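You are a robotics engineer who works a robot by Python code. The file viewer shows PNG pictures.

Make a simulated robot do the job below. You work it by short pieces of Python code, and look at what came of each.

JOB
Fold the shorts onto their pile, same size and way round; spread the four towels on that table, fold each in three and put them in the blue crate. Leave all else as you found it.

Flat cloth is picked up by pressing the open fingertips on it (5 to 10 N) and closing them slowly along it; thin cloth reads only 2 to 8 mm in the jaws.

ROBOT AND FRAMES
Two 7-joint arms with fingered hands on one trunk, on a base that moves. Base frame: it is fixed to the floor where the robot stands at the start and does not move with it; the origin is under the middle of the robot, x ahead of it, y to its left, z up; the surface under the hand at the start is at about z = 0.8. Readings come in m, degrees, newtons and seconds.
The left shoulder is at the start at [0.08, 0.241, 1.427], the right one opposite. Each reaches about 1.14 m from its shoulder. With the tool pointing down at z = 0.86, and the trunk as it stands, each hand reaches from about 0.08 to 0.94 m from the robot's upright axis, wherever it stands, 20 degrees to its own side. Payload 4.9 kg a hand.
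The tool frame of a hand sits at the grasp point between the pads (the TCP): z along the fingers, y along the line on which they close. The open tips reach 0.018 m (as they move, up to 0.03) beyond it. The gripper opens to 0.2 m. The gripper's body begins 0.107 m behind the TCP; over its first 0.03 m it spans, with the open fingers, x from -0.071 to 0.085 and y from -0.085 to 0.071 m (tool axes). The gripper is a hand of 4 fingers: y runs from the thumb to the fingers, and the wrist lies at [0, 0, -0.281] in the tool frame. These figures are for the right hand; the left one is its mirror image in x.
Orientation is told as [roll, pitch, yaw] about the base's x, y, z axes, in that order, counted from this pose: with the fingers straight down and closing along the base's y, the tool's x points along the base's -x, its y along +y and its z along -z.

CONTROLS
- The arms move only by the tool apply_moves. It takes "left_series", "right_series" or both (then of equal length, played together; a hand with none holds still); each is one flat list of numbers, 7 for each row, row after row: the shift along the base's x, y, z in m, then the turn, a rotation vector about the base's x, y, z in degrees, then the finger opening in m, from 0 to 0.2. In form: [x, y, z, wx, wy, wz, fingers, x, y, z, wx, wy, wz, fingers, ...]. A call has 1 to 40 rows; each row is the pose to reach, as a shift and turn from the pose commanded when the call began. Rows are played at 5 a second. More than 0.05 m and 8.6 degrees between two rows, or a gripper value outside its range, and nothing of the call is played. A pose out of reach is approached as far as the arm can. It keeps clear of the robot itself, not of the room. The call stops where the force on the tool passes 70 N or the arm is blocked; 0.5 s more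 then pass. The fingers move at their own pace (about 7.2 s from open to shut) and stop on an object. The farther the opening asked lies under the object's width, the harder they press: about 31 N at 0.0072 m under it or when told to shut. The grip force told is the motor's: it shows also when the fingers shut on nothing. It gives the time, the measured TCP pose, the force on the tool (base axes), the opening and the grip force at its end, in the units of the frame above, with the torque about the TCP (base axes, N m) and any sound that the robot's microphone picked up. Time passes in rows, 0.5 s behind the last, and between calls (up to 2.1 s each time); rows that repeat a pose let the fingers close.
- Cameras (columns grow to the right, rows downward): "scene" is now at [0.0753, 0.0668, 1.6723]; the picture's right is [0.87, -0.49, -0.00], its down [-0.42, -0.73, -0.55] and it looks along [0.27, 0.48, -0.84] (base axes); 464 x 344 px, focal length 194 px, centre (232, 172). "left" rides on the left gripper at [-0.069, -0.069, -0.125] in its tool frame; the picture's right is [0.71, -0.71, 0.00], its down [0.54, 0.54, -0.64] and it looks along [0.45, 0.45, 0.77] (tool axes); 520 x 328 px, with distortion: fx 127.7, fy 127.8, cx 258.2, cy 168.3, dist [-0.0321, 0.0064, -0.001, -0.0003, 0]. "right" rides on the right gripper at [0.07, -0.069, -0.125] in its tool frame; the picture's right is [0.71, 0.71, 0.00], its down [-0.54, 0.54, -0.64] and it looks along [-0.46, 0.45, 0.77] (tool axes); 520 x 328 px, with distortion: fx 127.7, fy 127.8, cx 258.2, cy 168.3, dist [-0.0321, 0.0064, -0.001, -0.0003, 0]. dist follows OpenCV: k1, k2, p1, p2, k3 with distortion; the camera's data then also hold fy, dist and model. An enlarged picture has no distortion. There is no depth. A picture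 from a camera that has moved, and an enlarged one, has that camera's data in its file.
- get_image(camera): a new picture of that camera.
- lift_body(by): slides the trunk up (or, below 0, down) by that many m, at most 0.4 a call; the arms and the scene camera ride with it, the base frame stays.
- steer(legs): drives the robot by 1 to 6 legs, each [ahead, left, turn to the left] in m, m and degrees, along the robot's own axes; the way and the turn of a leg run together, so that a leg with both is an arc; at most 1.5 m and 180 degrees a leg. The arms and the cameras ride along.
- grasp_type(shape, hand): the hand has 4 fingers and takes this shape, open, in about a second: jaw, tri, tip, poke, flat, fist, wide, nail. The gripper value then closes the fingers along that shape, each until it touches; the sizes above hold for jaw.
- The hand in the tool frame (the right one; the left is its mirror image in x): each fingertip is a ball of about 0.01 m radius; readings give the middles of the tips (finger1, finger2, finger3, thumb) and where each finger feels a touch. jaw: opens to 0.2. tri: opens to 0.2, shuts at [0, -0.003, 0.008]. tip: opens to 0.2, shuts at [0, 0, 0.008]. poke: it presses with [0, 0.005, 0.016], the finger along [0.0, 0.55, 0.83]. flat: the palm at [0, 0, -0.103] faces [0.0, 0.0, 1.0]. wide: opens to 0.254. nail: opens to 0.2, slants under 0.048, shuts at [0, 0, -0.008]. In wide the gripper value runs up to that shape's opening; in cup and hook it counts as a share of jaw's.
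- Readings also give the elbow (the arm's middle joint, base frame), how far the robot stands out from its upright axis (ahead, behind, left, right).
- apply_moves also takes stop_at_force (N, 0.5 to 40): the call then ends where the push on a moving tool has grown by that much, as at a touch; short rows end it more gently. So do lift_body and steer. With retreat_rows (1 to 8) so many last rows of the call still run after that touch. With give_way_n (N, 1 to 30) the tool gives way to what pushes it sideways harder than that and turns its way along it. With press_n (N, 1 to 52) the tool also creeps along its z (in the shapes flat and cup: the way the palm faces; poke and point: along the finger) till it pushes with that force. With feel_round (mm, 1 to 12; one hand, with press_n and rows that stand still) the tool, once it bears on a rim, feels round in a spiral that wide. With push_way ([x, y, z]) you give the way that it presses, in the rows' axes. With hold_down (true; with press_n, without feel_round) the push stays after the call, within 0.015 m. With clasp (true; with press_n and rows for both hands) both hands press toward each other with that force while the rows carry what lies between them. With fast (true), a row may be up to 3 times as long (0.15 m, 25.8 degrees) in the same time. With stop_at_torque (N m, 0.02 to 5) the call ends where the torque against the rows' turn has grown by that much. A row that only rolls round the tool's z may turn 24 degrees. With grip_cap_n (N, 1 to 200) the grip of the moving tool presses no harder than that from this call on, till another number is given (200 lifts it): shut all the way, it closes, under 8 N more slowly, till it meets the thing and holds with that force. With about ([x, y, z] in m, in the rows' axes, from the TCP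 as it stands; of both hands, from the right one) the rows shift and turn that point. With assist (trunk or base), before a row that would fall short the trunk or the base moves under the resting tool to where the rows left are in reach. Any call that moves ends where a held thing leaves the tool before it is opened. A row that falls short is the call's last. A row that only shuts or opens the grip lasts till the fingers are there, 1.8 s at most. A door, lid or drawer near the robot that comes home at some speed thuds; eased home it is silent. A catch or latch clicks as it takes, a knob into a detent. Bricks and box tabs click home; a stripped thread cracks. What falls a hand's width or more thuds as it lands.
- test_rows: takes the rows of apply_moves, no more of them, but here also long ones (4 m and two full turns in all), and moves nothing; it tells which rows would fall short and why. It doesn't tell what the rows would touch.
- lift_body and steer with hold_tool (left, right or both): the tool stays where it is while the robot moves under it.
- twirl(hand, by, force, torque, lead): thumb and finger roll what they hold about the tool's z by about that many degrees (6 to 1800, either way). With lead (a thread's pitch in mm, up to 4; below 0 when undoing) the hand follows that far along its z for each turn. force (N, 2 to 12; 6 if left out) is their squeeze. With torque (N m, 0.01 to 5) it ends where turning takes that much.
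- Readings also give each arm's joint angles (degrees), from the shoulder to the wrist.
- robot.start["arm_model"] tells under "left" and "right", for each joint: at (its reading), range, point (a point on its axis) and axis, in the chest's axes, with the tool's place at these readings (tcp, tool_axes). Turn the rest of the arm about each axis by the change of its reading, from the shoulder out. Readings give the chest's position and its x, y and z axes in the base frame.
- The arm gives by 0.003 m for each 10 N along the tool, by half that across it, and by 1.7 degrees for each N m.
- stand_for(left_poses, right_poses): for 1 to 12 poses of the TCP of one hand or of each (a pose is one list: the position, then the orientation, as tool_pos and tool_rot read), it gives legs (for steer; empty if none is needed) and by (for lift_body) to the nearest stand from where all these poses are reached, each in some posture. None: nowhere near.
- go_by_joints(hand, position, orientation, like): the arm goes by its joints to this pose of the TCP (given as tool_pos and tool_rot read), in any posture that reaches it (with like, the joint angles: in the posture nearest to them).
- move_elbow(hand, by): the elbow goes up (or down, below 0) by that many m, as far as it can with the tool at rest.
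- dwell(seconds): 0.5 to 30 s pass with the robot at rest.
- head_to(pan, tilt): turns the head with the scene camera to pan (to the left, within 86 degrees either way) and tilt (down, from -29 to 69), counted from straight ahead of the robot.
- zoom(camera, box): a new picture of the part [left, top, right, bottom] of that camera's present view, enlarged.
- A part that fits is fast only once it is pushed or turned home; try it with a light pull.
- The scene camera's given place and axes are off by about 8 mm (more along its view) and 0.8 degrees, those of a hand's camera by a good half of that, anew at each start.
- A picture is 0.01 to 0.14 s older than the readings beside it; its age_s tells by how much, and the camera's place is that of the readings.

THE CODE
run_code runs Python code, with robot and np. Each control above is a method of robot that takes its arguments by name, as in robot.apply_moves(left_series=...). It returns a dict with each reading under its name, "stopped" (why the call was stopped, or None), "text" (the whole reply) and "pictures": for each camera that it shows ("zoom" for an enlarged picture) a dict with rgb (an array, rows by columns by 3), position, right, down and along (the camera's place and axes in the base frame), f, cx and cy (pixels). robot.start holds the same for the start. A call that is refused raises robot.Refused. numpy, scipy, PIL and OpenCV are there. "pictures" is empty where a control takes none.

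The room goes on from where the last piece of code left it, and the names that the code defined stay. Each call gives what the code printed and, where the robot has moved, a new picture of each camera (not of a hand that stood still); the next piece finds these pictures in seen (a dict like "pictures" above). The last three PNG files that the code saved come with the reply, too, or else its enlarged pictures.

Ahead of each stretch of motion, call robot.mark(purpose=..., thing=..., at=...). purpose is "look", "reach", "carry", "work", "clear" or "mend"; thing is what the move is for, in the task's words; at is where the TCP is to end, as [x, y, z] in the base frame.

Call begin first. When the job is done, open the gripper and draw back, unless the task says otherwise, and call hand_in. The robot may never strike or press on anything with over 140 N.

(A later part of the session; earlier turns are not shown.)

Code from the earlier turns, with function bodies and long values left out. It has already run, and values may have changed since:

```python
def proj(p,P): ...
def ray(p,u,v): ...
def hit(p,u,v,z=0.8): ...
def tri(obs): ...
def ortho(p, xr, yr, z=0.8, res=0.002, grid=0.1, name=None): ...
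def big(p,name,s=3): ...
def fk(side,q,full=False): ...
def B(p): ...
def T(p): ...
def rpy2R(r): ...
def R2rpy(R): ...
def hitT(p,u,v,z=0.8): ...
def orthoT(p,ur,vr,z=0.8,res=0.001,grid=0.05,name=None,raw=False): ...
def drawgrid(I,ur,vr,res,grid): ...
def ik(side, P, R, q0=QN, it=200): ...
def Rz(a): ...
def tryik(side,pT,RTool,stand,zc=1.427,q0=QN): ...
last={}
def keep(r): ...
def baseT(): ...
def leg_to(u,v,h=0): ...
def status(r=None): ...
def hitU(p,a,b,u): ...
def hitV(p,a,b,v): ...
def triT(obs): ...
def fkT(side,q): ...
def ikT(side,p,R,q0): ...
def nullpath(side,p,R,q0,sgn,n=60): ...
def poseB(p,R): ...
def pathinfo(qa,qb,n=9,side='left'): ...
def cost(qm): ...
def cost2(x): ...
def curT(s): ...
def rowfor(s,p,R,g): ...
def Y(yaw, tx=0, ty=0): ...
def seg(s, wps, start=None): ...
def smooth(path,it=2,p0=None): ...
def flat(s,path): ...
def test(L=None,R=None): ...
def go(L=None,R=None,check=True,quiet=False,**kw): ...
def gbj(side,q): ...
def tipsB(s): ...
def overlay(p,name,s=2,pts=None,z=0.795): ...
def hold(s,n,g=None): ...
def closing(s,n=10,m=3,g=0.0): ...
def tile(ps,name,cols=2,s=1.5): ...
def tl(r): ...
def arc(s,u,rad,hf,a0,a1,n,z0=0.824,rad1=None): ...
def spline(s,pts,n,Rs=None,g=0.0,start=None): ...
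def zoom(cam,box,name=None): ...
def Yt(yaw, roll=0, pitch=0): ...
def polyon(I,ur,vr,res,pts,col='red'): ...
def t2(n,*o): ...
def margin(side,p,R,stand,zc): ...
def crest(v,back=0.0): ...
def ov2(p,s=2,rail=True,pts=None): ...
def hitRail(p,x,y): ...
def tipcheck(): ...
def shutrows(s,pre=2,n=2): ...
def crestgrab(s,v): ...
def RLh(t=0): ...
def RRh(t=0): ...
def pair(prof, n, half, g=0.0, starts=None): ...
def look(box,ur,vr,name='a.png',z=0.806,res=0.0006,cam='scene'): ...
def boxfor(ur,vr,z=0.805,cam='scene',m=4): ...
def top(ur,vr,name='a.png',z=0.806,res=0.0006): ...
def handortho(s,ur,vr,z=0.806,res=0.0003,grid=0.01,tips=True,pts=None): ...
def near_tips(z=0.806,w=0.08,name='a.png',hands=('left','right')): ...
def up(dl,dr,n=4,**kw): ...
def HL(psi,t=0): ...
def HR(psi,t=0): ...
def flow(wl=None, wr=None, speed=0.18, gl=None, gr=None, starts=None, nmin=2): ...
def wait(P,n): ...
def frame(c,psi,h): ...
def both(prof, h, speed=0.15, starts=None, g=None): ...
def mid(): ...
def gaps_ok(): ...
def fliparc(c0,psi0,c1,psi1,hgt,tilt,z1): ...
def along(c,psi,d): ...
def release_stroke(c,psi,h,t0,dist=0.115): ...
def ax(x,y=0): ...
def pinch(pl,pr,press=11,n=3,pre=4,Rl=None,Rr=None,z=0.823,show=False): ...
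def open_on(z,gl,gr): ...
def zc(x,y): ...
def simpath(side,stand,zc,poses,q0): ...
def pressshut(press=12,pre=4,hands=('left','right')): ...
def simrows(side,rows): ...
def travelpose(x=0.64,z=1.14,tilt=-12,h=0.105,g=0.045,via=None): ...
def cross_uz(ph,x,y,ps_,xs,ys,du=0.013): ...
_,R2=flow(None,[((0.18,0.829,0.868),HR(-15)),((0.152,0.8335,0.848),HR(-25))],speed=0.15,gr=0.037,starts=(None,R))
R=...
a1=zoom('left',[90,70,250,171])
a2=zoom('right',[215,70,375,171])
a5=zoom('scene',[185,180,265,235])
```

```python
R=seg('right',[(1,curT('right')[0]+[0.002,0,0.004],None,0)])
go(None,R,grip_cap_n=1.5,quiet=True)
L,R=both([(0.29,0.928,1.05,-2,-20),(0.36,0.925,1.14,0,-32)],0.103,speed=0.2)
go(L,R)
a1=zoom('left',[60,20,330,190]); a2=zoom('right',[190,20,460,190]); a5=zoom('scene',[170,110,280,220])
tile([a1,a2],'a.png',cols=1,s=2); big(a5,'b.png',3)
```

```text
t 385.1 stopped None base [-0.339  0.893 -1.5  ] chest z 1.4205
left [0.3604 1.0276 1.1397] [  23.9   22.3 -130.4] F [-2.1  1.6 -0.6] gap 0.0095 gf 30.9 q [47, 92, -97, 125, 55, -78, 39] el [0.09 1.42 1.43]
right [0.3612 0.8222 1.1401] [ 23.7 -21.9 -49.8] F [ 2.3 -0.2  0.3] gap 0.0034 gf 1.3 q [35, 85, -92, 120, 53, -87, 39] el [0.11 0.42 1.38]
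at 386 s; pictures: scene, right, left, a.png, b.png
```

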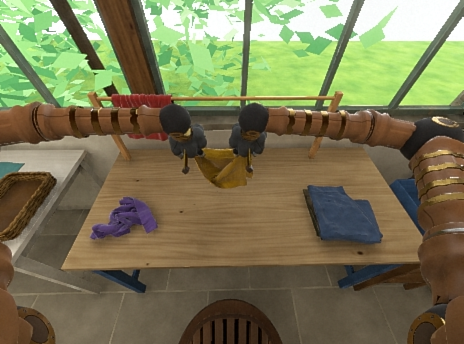

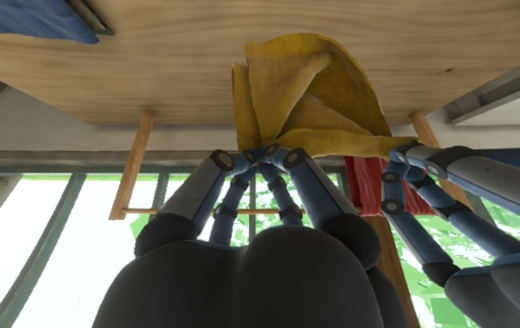

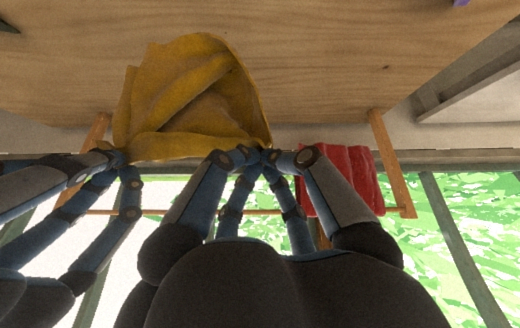

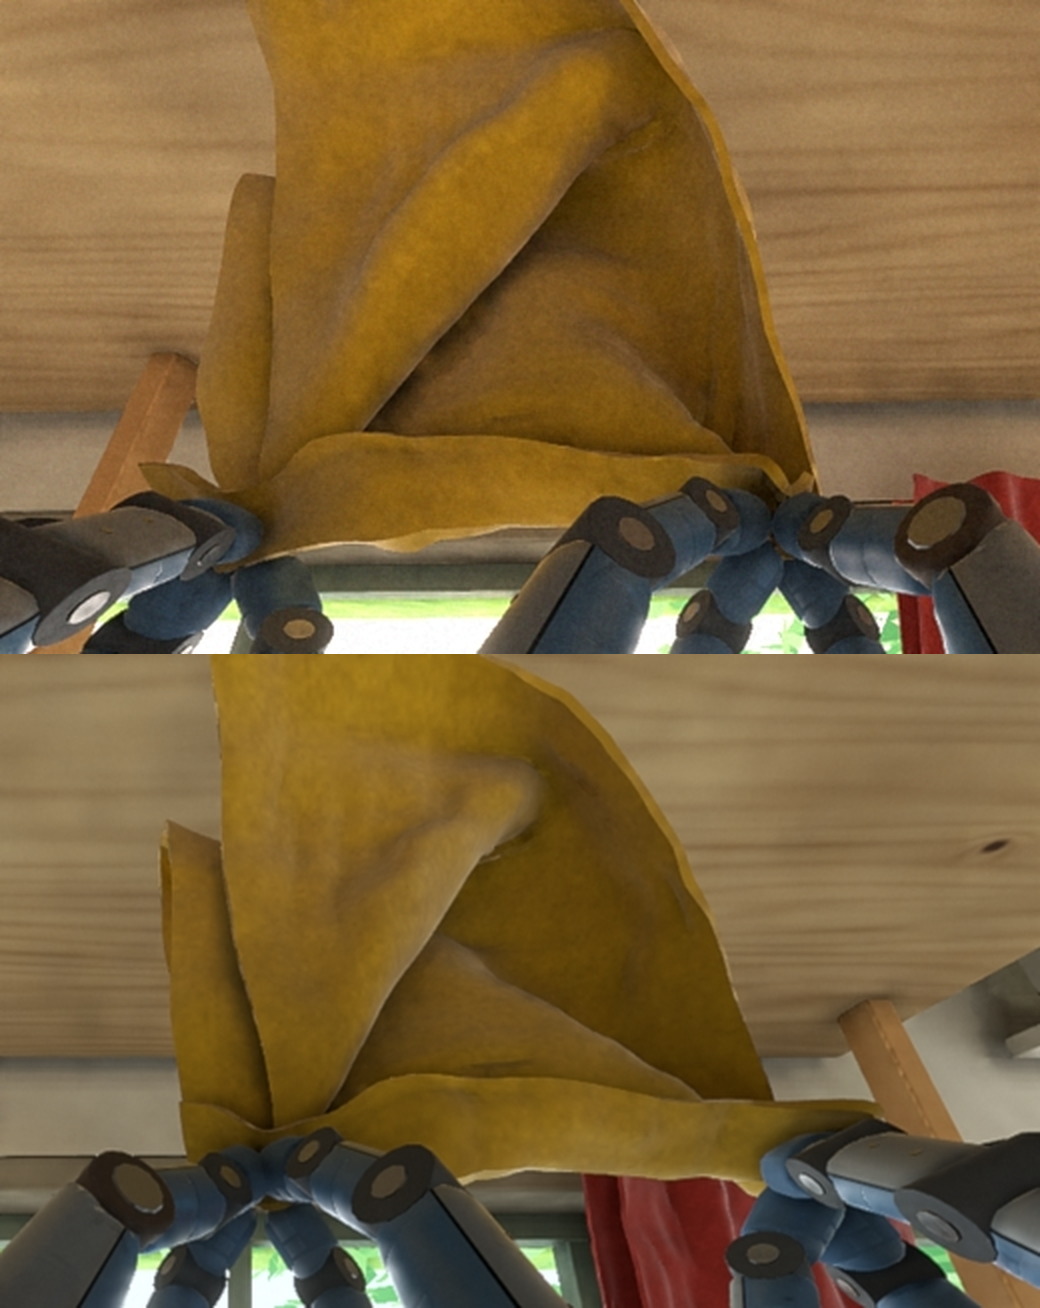

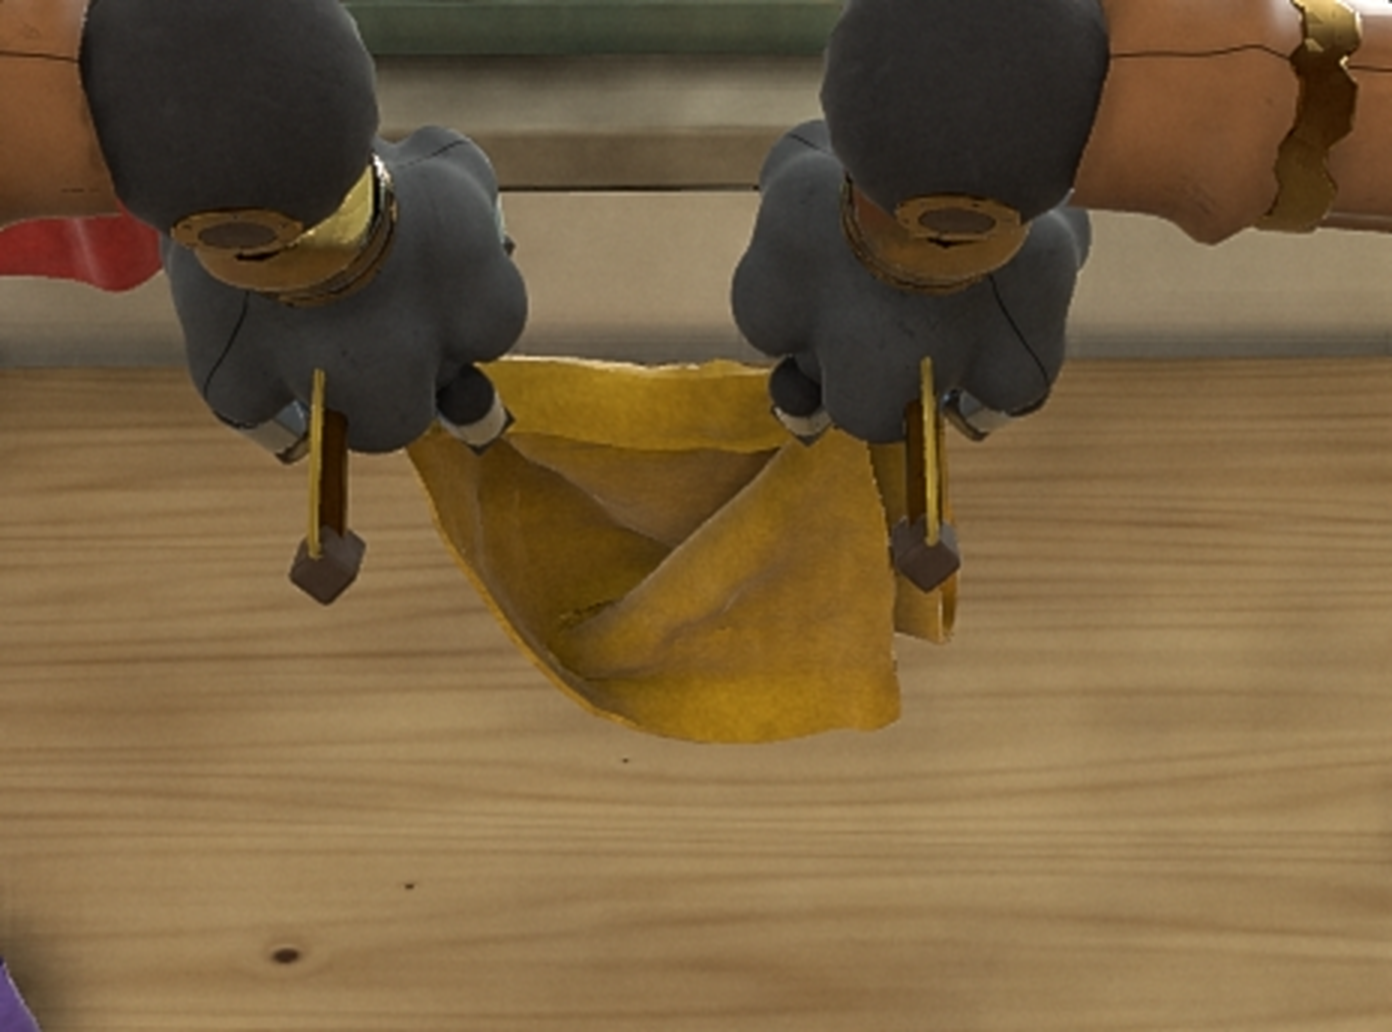

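```python
robot.mark(purpose='mend',thing='yellow towel',at=B([0.125,0.925,0.83]).tolist())
R=seg('right',[(1,curT('right')[0]+[0.003,0,0.0],None,0)])
go(None,R,grip_cap_n=10,quiet=True); print(last['right_finger_gap'],last['right_grasp_force'])
L,R=both([(0.45,0.925,1.135,0,-32),(0.40,0.925,1.075,0,-27),(0.31,0.925,1.0,0,-19),(0.215,0.925,0.92,0,-10),(0.145,0.925,0.853,0,-2),(0.125,0.925,0.832,0,0)],0.103,speed=0.18)
go(L,R)
top((0.0,0.55),(0.68,1.16),'c.png')
```

```text
0.0036 10.5
t 390.6 stopped None base [-0.339  0.893 -1.5  ] chest z 1.4206
left [0.1245 1.0275 0.8325] [ 1.000e-01  0.000e+00 -1.348e+02] F [2.7 0.6 1.8] gap 0.0095 gf 30.9 q [49, 71, -123, 121, 55, -74, 40] el [0.05 1.41 1.25]
right [0.1245 0.8214 0.8321] [  0.2   0.1 -45.2] F [1.5 0.9 3.5] gap 0.0031 gf 10.2 q [40, 63, -116, 117, 53, -81, 40] el [0.05 0.42 1.2 ]
at 391 s; pictures: scene, right, left, c.png
```

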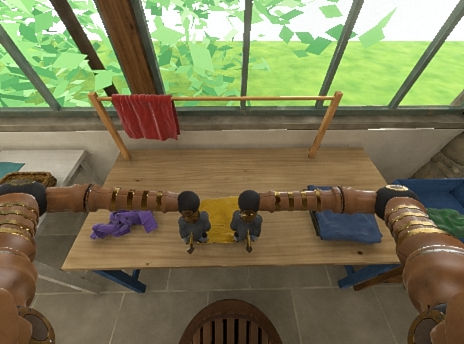

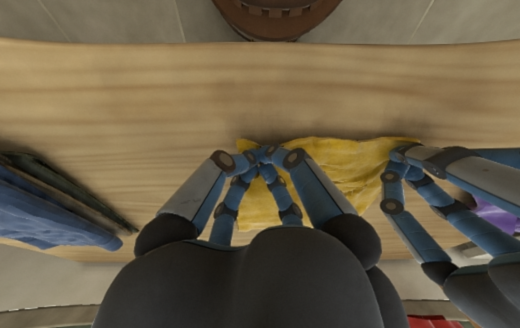

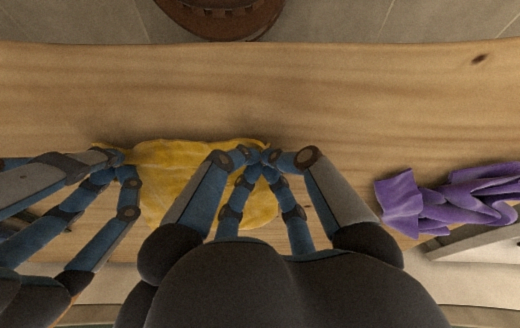

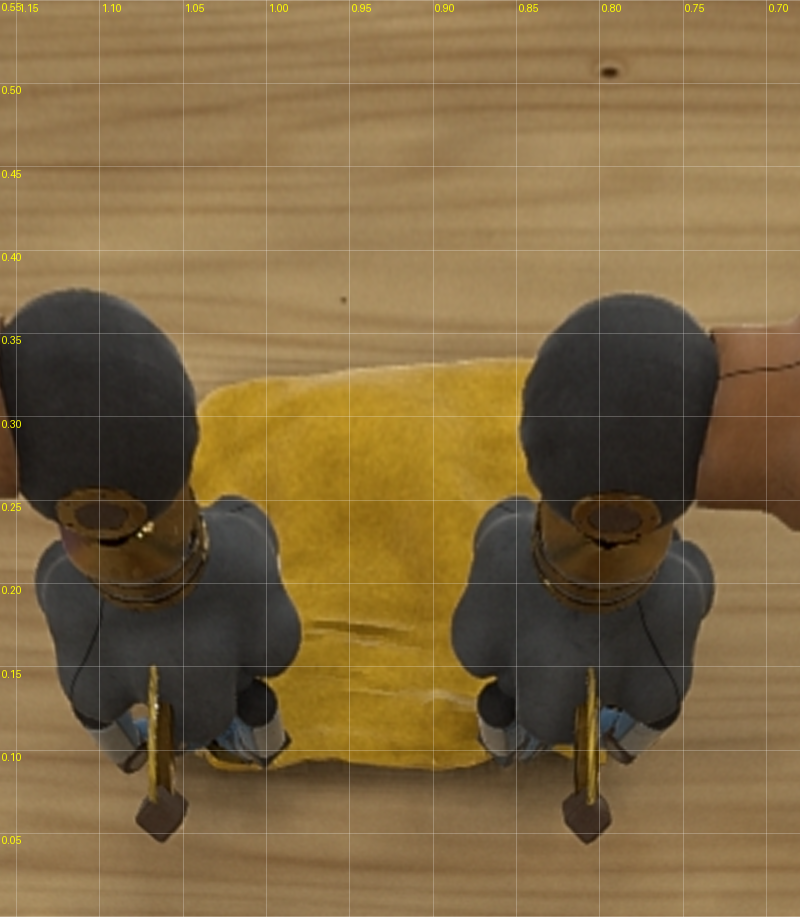

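```python
a1=zoom('left',[90,125,300,257]); a2=zoom('right',[215,125,425,257])
tile([a1,a2],'a.png',cols=1,s=2)
```

```text
at 391 s; pictures: a.png
```

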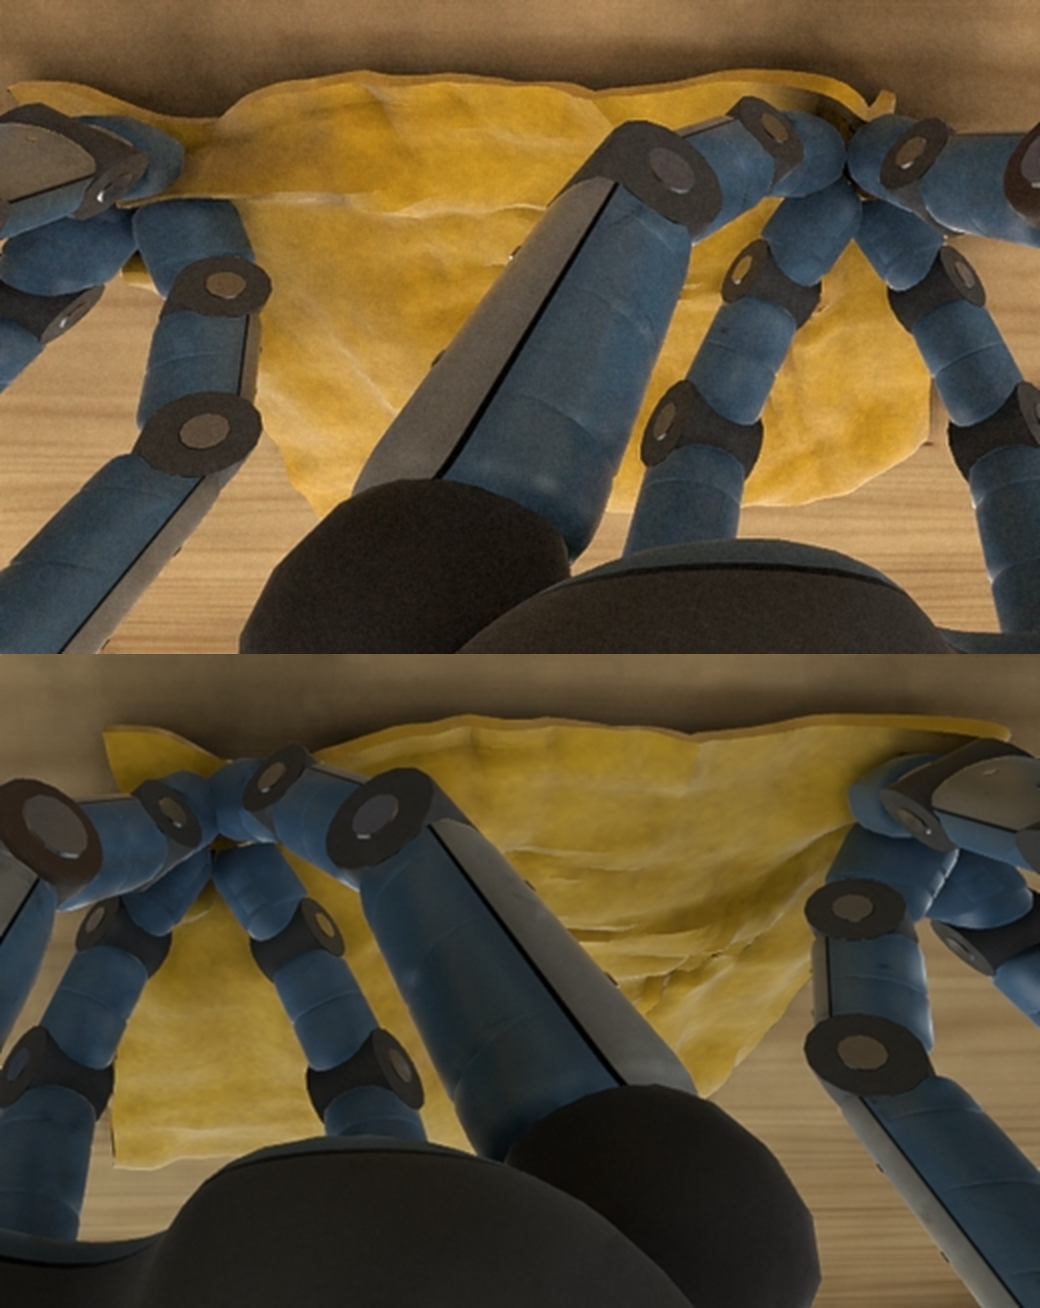

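```python
robot.mark(purpose='mend',thing='yellow towel',at=B([0.36,0.925,0.95]).tolist())
L,R=both([(0.14,0.925,0.875,0,-2),(0.23,0.925,0.945,0,-6),(0.355,0.925,0.955,0,-8)],0.103,speed=0.18)
go(L,R)
top((0.0,0.55),(0.68,1.16),'c.png')
a1=zoom('left',[60,0,330,190]); a2=zoom('right',[190,0,460,190]); tile([a1,a2],'a.png',cols=1,s=2)
```

```text
t 392.9 stopped None base [-0.339  0.893 -1.5  ] chest z 1.4203
left [0.3549 1.0289 0.9553] [   5.5    5.3 -135. ] F [ 1.5  0.3 -0.6] gap 0.0095 gf 31.2 q [40, 81, -106, 102, 70, -74, 22] el [0.11 1.38 1.34]
right [0.355  0.8222 0.9549] [  5.3  -5.6 -45.2] F [ 0.1  2.3 -0.2] gap 0.0031 gf 9.7 q [30, 74, -98, 97, 66, -81, 24] el [0.12 0.46 1.29]
at 394 s; pictures: scene, right, left, c.png, a.png
```

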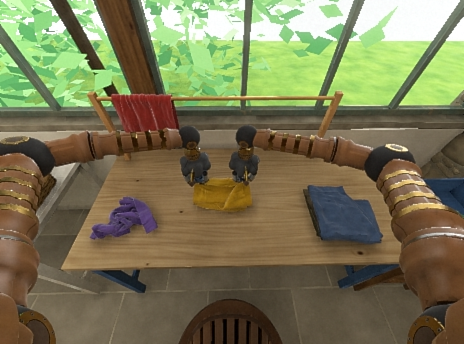

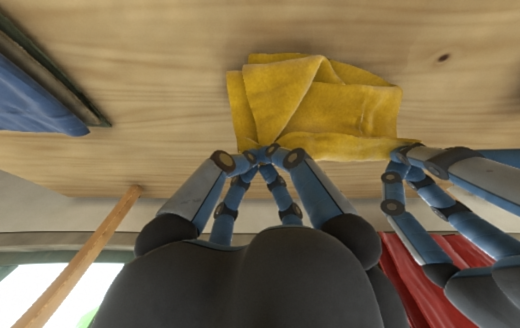

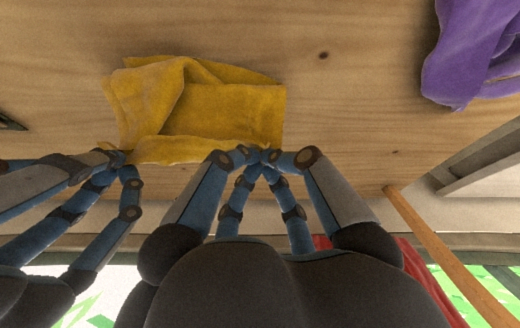

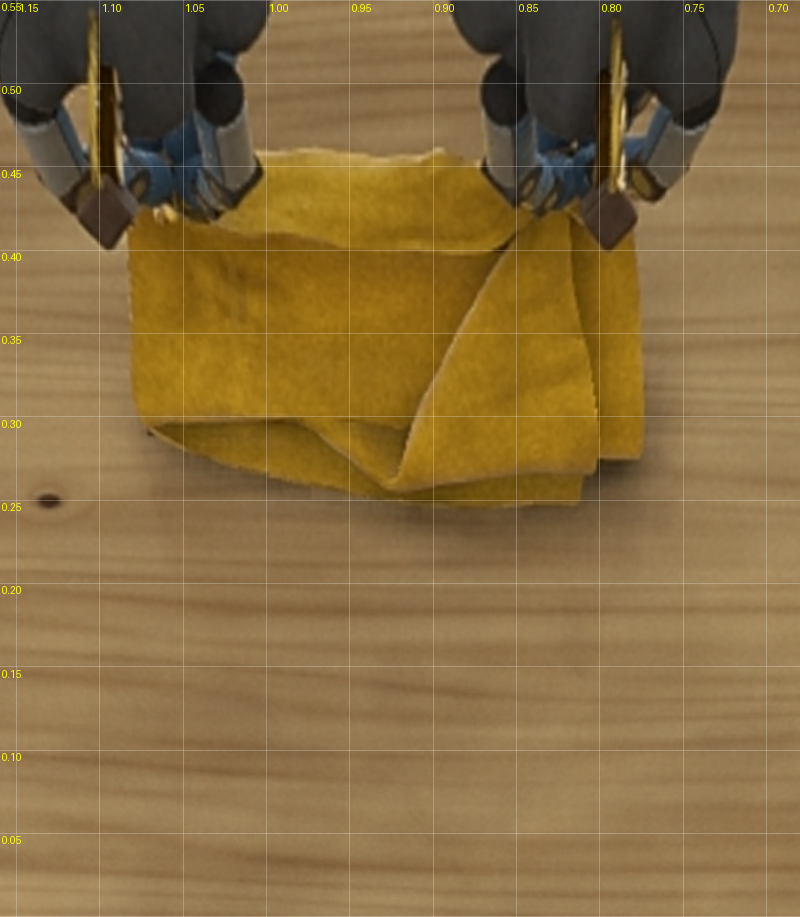

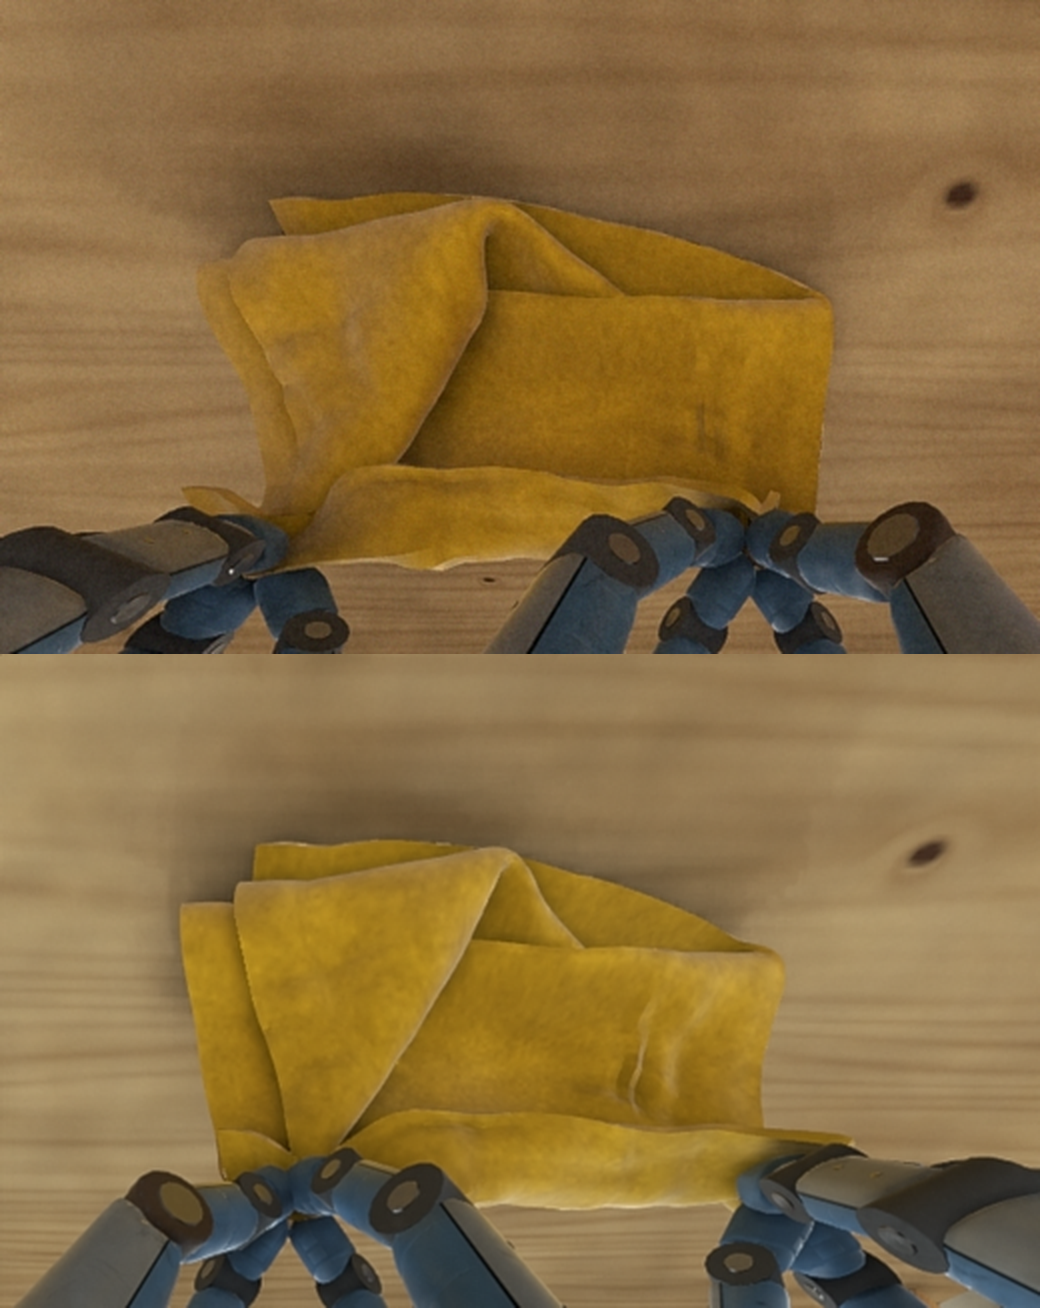

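```python
robot.mark(purpose='mend',thing='yellow towel',at=B([0.47,0.86,0.93]).tolist())
L,R=flow([((0.44,0.995,0.955),HL(0,-8)),((0.485,0.965,0.90),HL(0,-6))],[((0.43,0.79,0.955),HR(0,-8)),((0.462,0.762,0.935),HR(0,-6))],speed=0.15)
L+=[(L[-1][0],L[-1][1],0.038)]; R+=[R[-1]]
go(L,R)
top((0.1,0.6),(0.65,1.15),'c.png')
a1=zoom('left',[60,0,330,190]); a2=zoom('right',[190,0,460,190]); tile([a1,a2],'a.png',cols=1,s=2)
```

```text
t 396.8 stopped None base [-0.339  0.893 -1.5  ] chest z 1.4209
left [0.4854 0.9642 0.899 ] [   4.3    4.2 -134.6] F [-0.8  0.2 -1.6] gap 0.0378 gf 0.1 q [21, 75, -101, 67, 75, -70, 6] el [0.16 1.24 1.3 ]
right [0.4624 0.7625 0.9346] [  4.9  -4.4 -45.2] F [ 2.  -0.1 -0.4] gap 0.0031 gf 10.4 q [28, 74, -95, 76, 70, -76, 5] el [0.13 0.48 1.29]
at 397 s; pictures: scene, right, left, c.png, a.png
```

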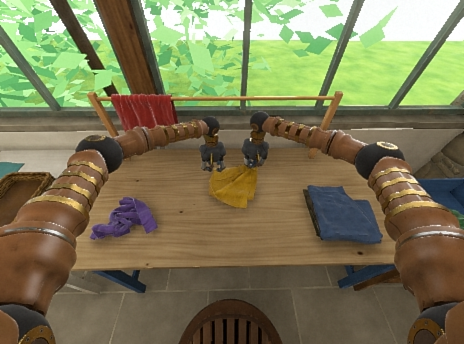

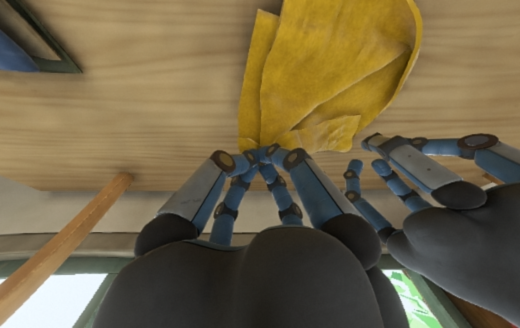

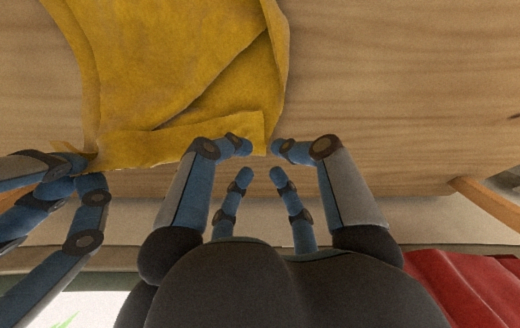

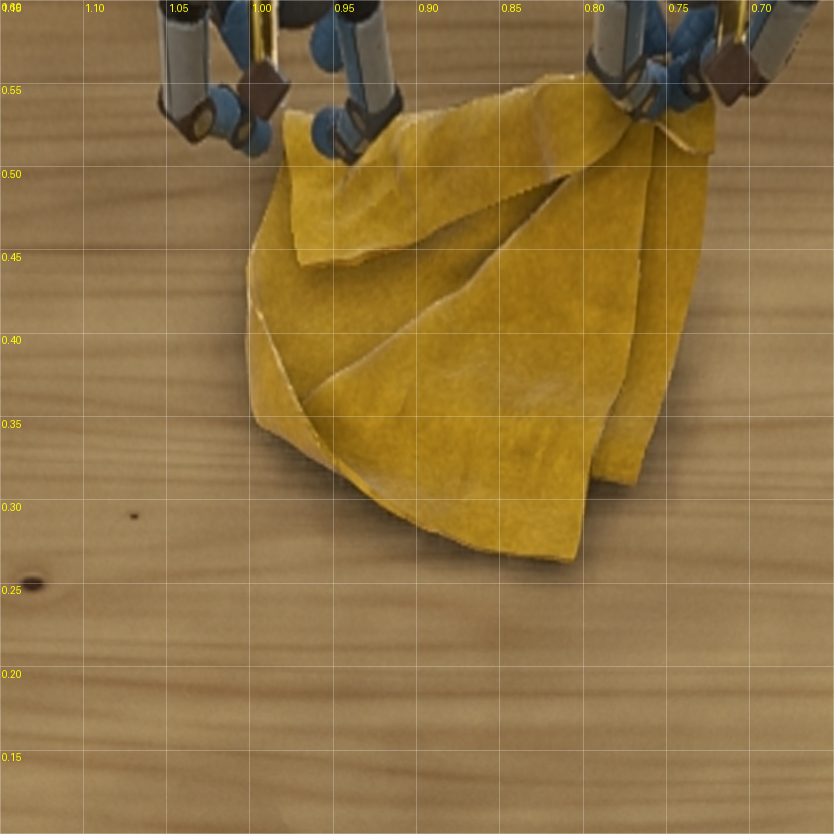

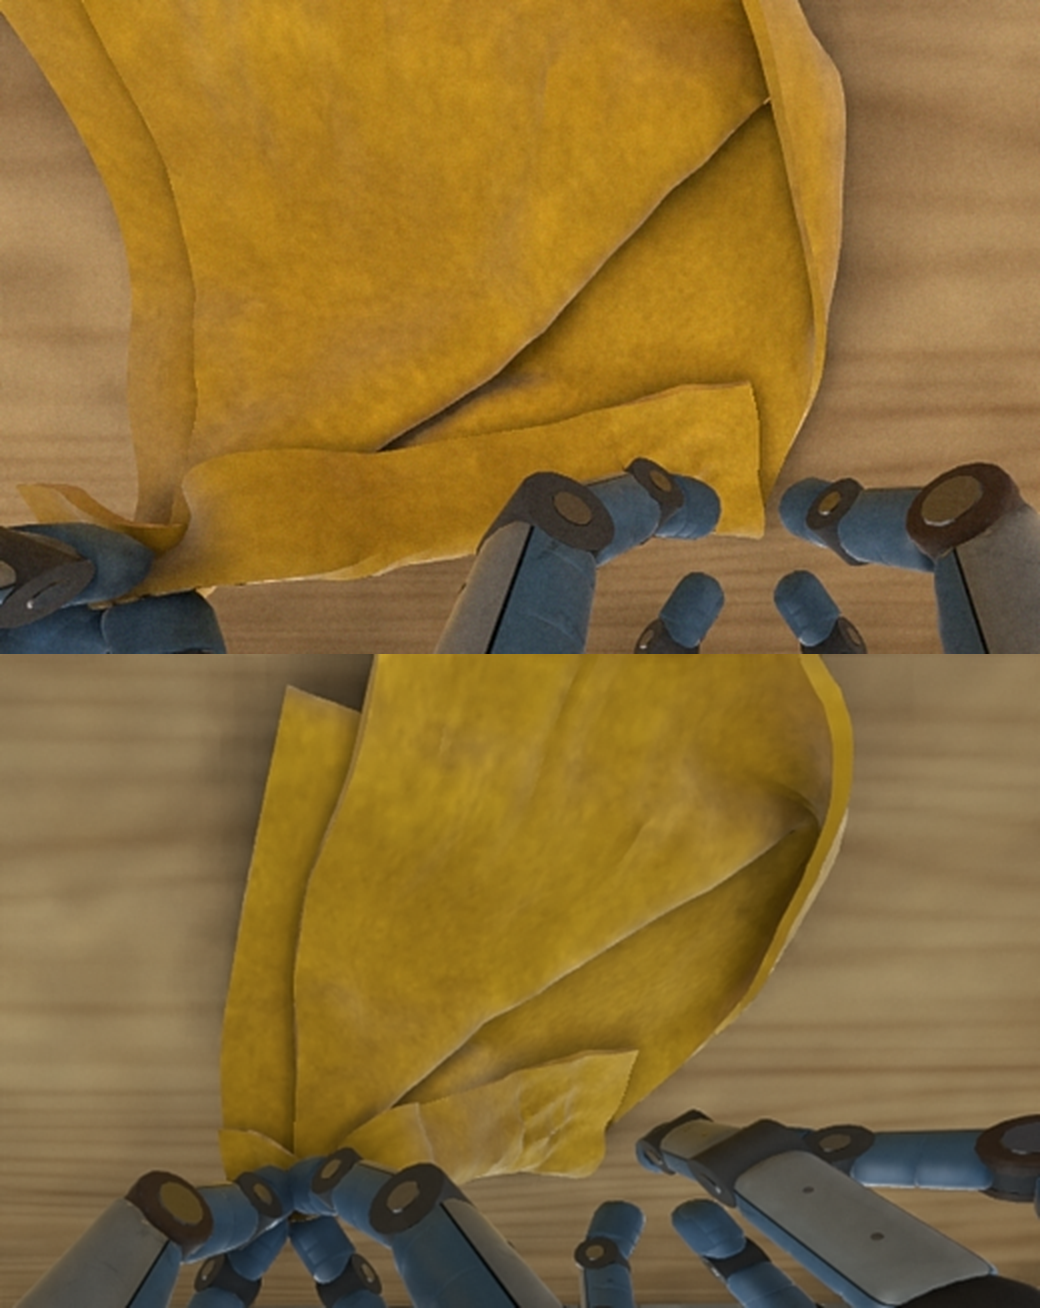

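```python
print(hitT(a2,287/2,32/2,z=0.812).round(3),hitT(a2,360/2,57/2,z=0.812).round(3))
robot.mark(purpose='mend',thing='yellow towel',at=B([0.303,0.833,0.823]).tolist())
L,_=flow([((0.44,0.97,0.925),HL(15,-4)),((0.33,0.90,0.91),HL(55,0)),((0.298,0.838,0.858),HL(80,0))],None,speed=0.2,gl=0.036)
o=simrows('left',L); print(o[-1][0].round(0),o[-1][2].round(2))
go(L,None)
near_tips(z=0.808,w=0.07,name='a.png',hands=('left',))
big(robot.get_image(camera='left')['pictures']['left'],'b.png',2)
```

```text
[0.325 0.763 0.812] [0.331 0.789 0.812]
[ 19.  65. -99.  86.  65. -80. 107.] [0.14 1.21 1.22]
t 401.0 stopped None base [-0.339  0.893 -1.5  ] chest z 1.4197
left [0.2976 0.8379 0.8585] [ -0.2   0.2 -55.1] F [-0.2 -0.8  0.6] gap 0.0364 gf 0.0 q [19, 66, -99, 87, 66, -80, 108] el [0.14 1.21 1.23]
right [0.4623 0.7618 0.9347] [  4.6  -4.  -45.2] F [ 1.6 -1.6 -0.4] gap 0.0031 gf 9.7 q [27, 74, -95, 76, 71, -77, 5] el [0.13 0.48 1.29]
at 401 s; pictures: scene, left, a.png, b.png
```

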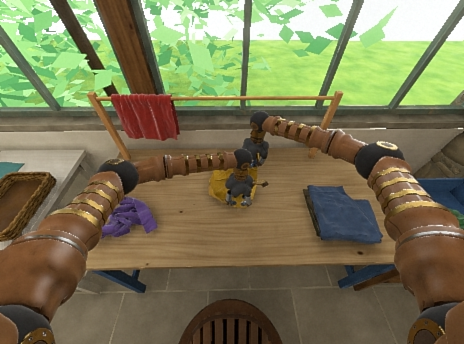

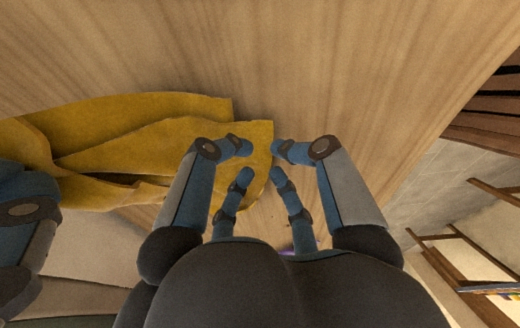

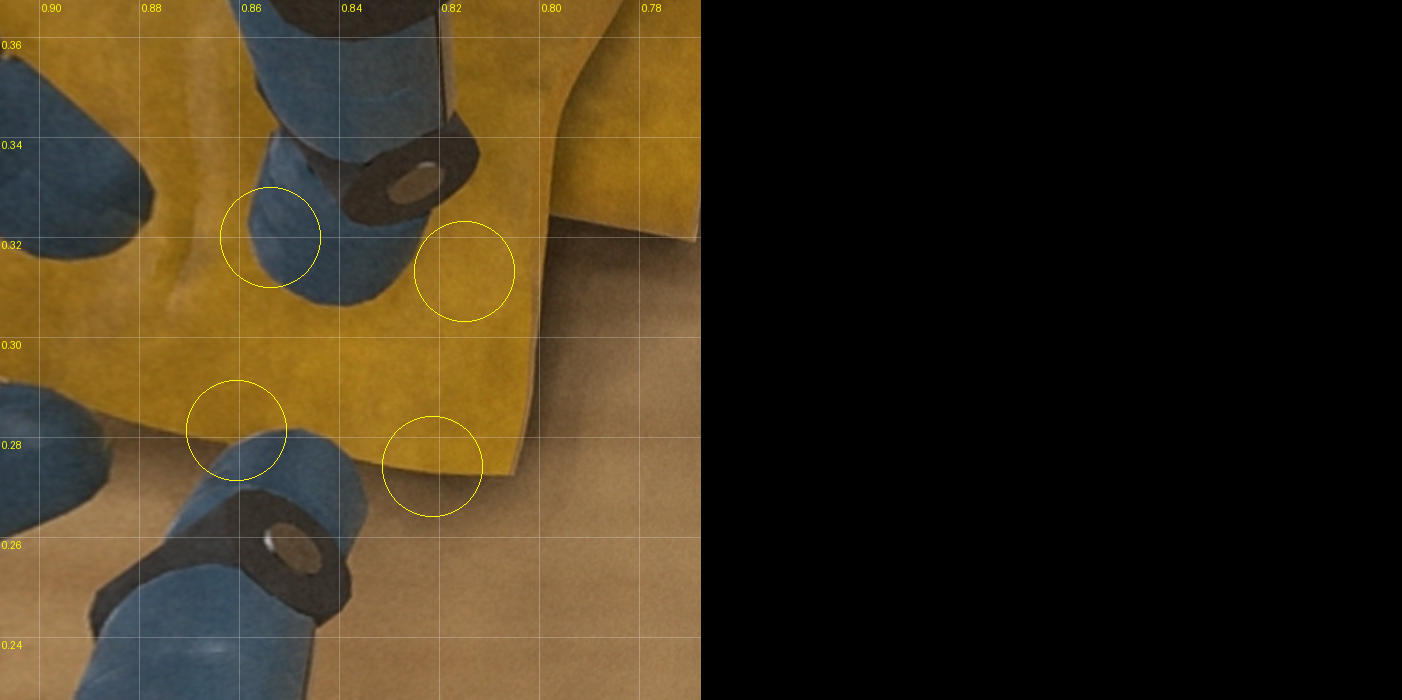

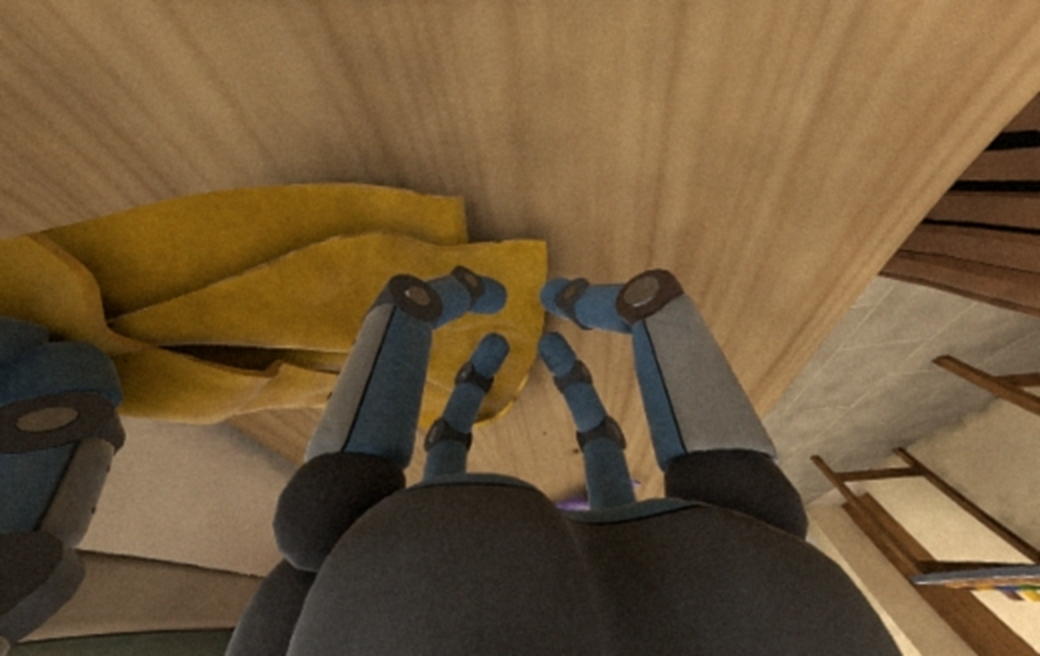

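```python
pinch((0.3035,0.8345),None,press=9,Rl=HL(82),z=0.824,n=2,pre=3)
```

```text
t 404.7 stopped None base [-0.339  0.893 -1.5  ] chest z 1.4197
left [0.3037 0.8356 0.8219] [  0.3   0.2 -52.8] F [ 0.4 -0.6  5.3] gap 0.0078 gf 31.0 q [17, 63, -100, 82, 64, -78, 109] el [0.14 1.2  1.21]
right [0.4622 0.7618 0.9349] [  4.6  -4.  -45.2] F [ 1.1 -0.6 -0.9] gap 0.0031 gf 10.3 q [27, 74, -95, 76, 71, -77, 5] el [0.13 0.48 1.29]
at 405 s; pictures: scene, left
```

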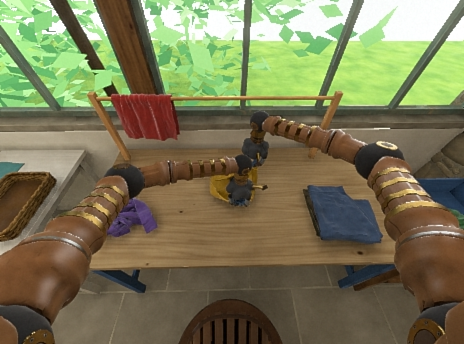

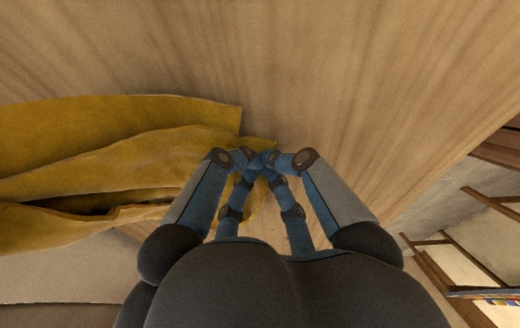

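```python
robot.mark(purpose='mend',thing='yellow towel',at=B([0.15,1.05,0.86]).tolist())
L,R=flow([((0.288,0.885,0.865),HL(60)),((0.22,0.965,0.875),HL(25)),((0.15,1.0,0.86),HL(0))],[((0.42,0.755,0.945),HR(0,-5)),((0.30,0.765,0.93),HR(0,-3)),((0.16,0.775,0.865),HR(0,0))],speed=0.18)
go(L,R)
L=seg('left',[(5,(0.149,1.045,0.86),None,0)])
go(L,None,stop_at_force=9)
top((0.0,0.55),(0.65,1.15),'c.png')
a1=zoom('left',[40,60,330,240]); a2=zoom('right',[190,60,480,240]); tile([a1,a2],'a.png',cols=1,s=2)
```

```text
STOPPED stopped in row 4 (left hand): the held thing left the tool; the commanded pose is now the measured one
t 406.1 stopped stopped in row 4 (left hand): the held thing left the tool; the commanded pose is now the measured one base [-0.339  0.893 -1.5  ] chest z 1.4197
left [0.2961 0.8644 0.851 ] [ -0.1  -0.1 -66.3] F [0.9 0.9 1.2] gap 0.0 gf 0.0 q [22, 67, -102, 89, 66, -78, 97] el [0.14 1.24 1.23]
right [0.4398 0.7562 0.9429] [  3.9  -3.9 -45.1] F [-0.8  0.2 -0.6] gap 0.0031 gf 10.4 q [30, 74, -96, 81, 70, -79, 7] el [0.12 0.46 1.29]
t 416.1 stopped None base [-0.339  0.893 -1.5  ] chest z 1.4204
left [0.1482 1.0459 0.8603] [ -0.1  -0.2 -66.3] F [ 0.8 -0.5 -0.4] gap 0.0104 gf 3.2 q [53, 70, -118, 121, 57, -79, 102] el [0.03 1.43 1.25]
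right [0.4395 0.7573 0.9434] [  3.8  -4.  -45.1] F [ 1.5 -0.  -1.2] gap 0.0031 gf 10.3 q [30, 74, -96, 81, 70, -79, 7] el [0.12 0.46 1.29]
at 417 s; pictures: scene, right, left, c.png, a.png
```

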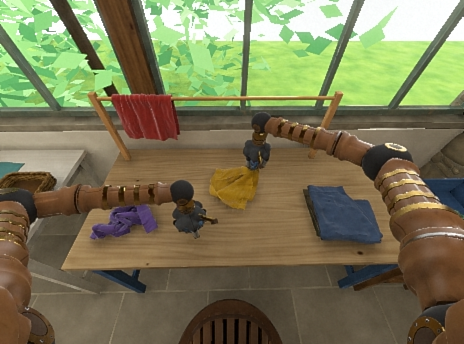

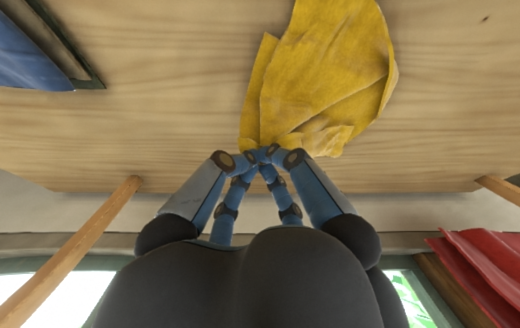

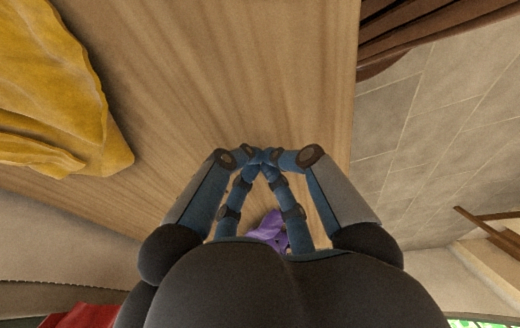

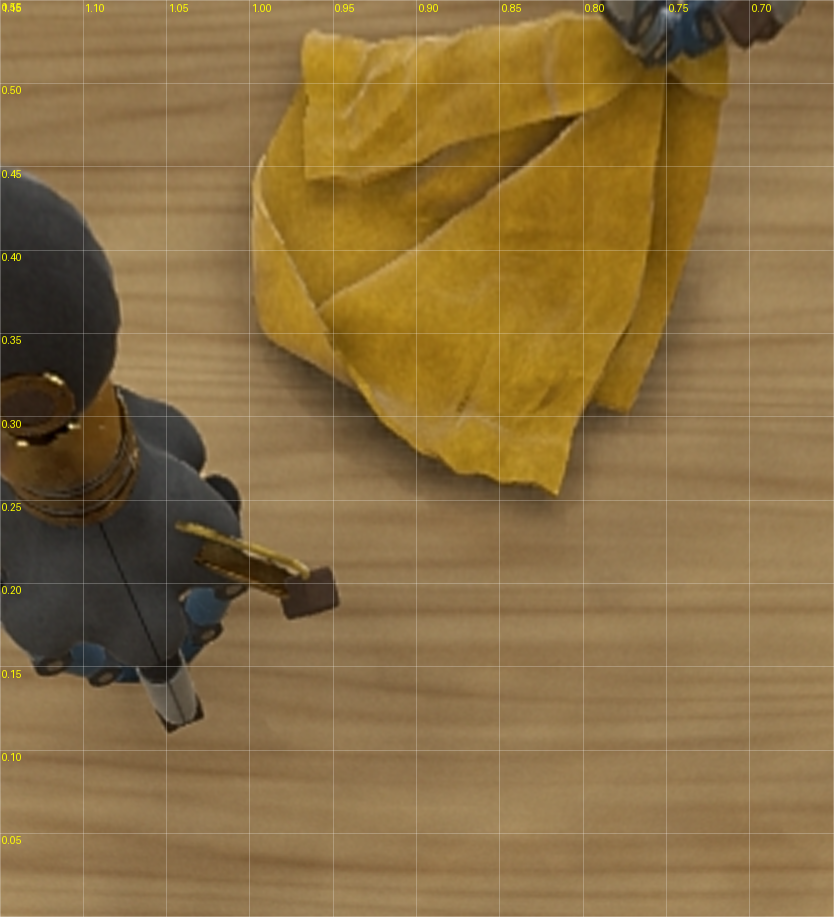

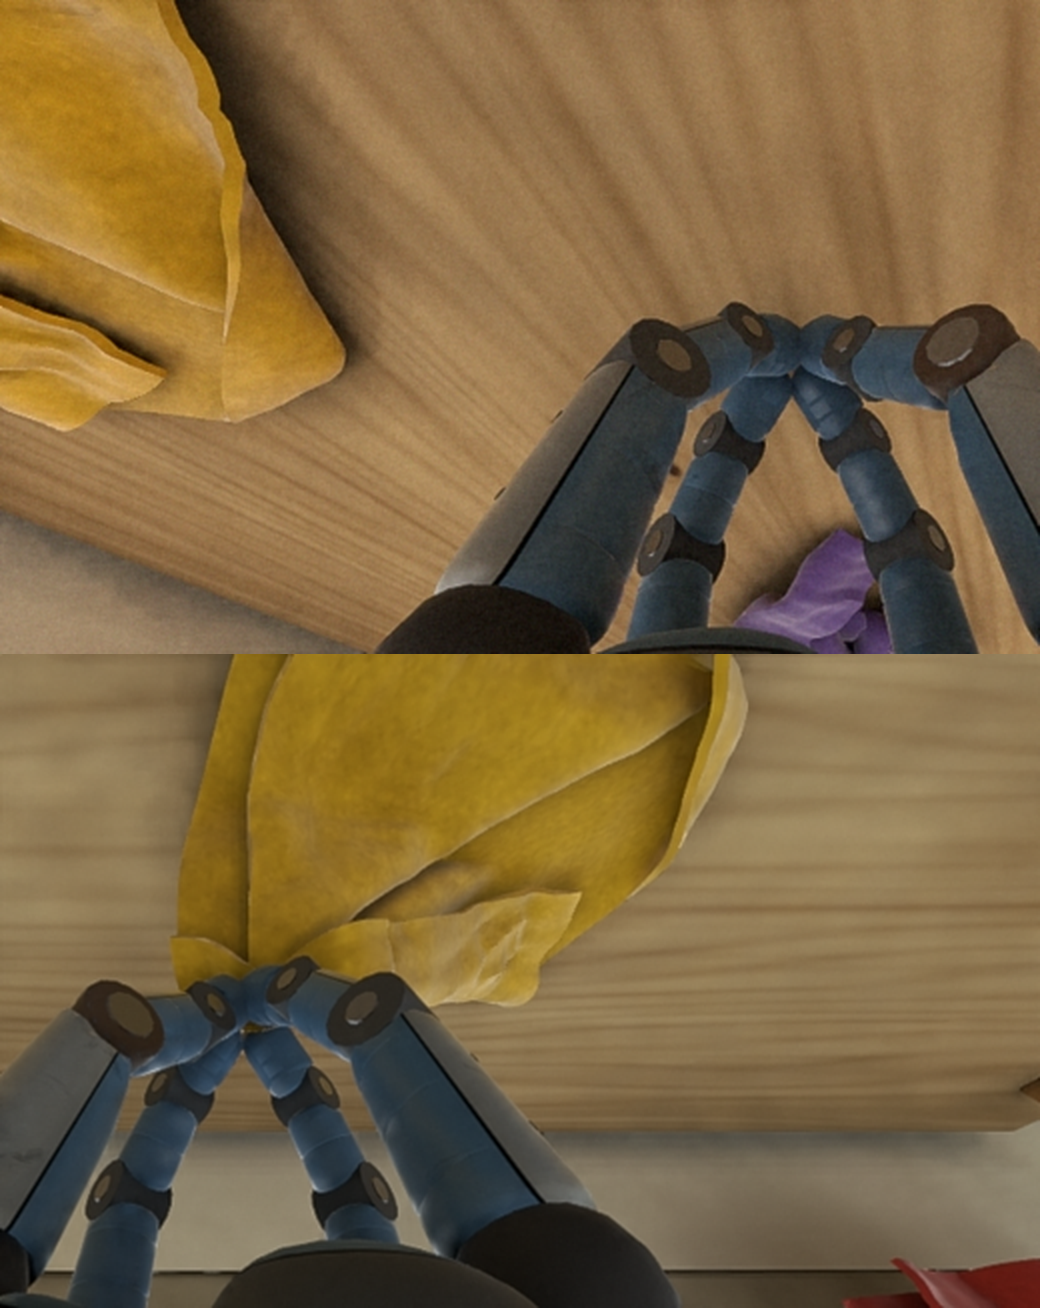

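```python
robot.mark(purpose='mend',thing='yellow towel',at=B([0.27,0.85,0.823]).tolist())
L,_=flow([((0.22,0.93,0.875),HL(76)),((0.274,0.85,0.85),HL(80))],None,speed=0.2,gl=0.052)
L+=seg('left',[(2,(0.274,0.848,0.8215),None,0.052),(3,(0.238,0.853,0.8215),None,0.052),(1,(0.24,0.853,0.842),None,0.052),(2,(0.268,0.853,0.848),None,0.052)],start=L[-1])
go(L,None)
near_tips(z=0.808,w=0.08,name='a.png',hands=('left',))
big(robot.get_image(camera='left')['pictures']['left'],'b.png',2)
```

```text
t 421.1 stopped None base [-0.339  0.893 -1.5  ] chest z 1.4191
left [0.2689 0.852  0.8481] [ -0.1   0.2 -55.2] F [-1.5  0.8 -0.2] gap 0.0535 gf 0.0 q [22, 64, -101, 92, 63, -81, 111] el [0.13 1.24 1.22]
right [0.4396 0.7564 0.9432] [  3.9  -3.9 -45.1] F [1.4 1.9 0.9] gap 0.0031 gf 9.8 q [30, 74, -95, 81, 70, -79, 7] el [0.12 0.46 1.29]
at 421 s; pictures: scene, left, a.png, b.png
```

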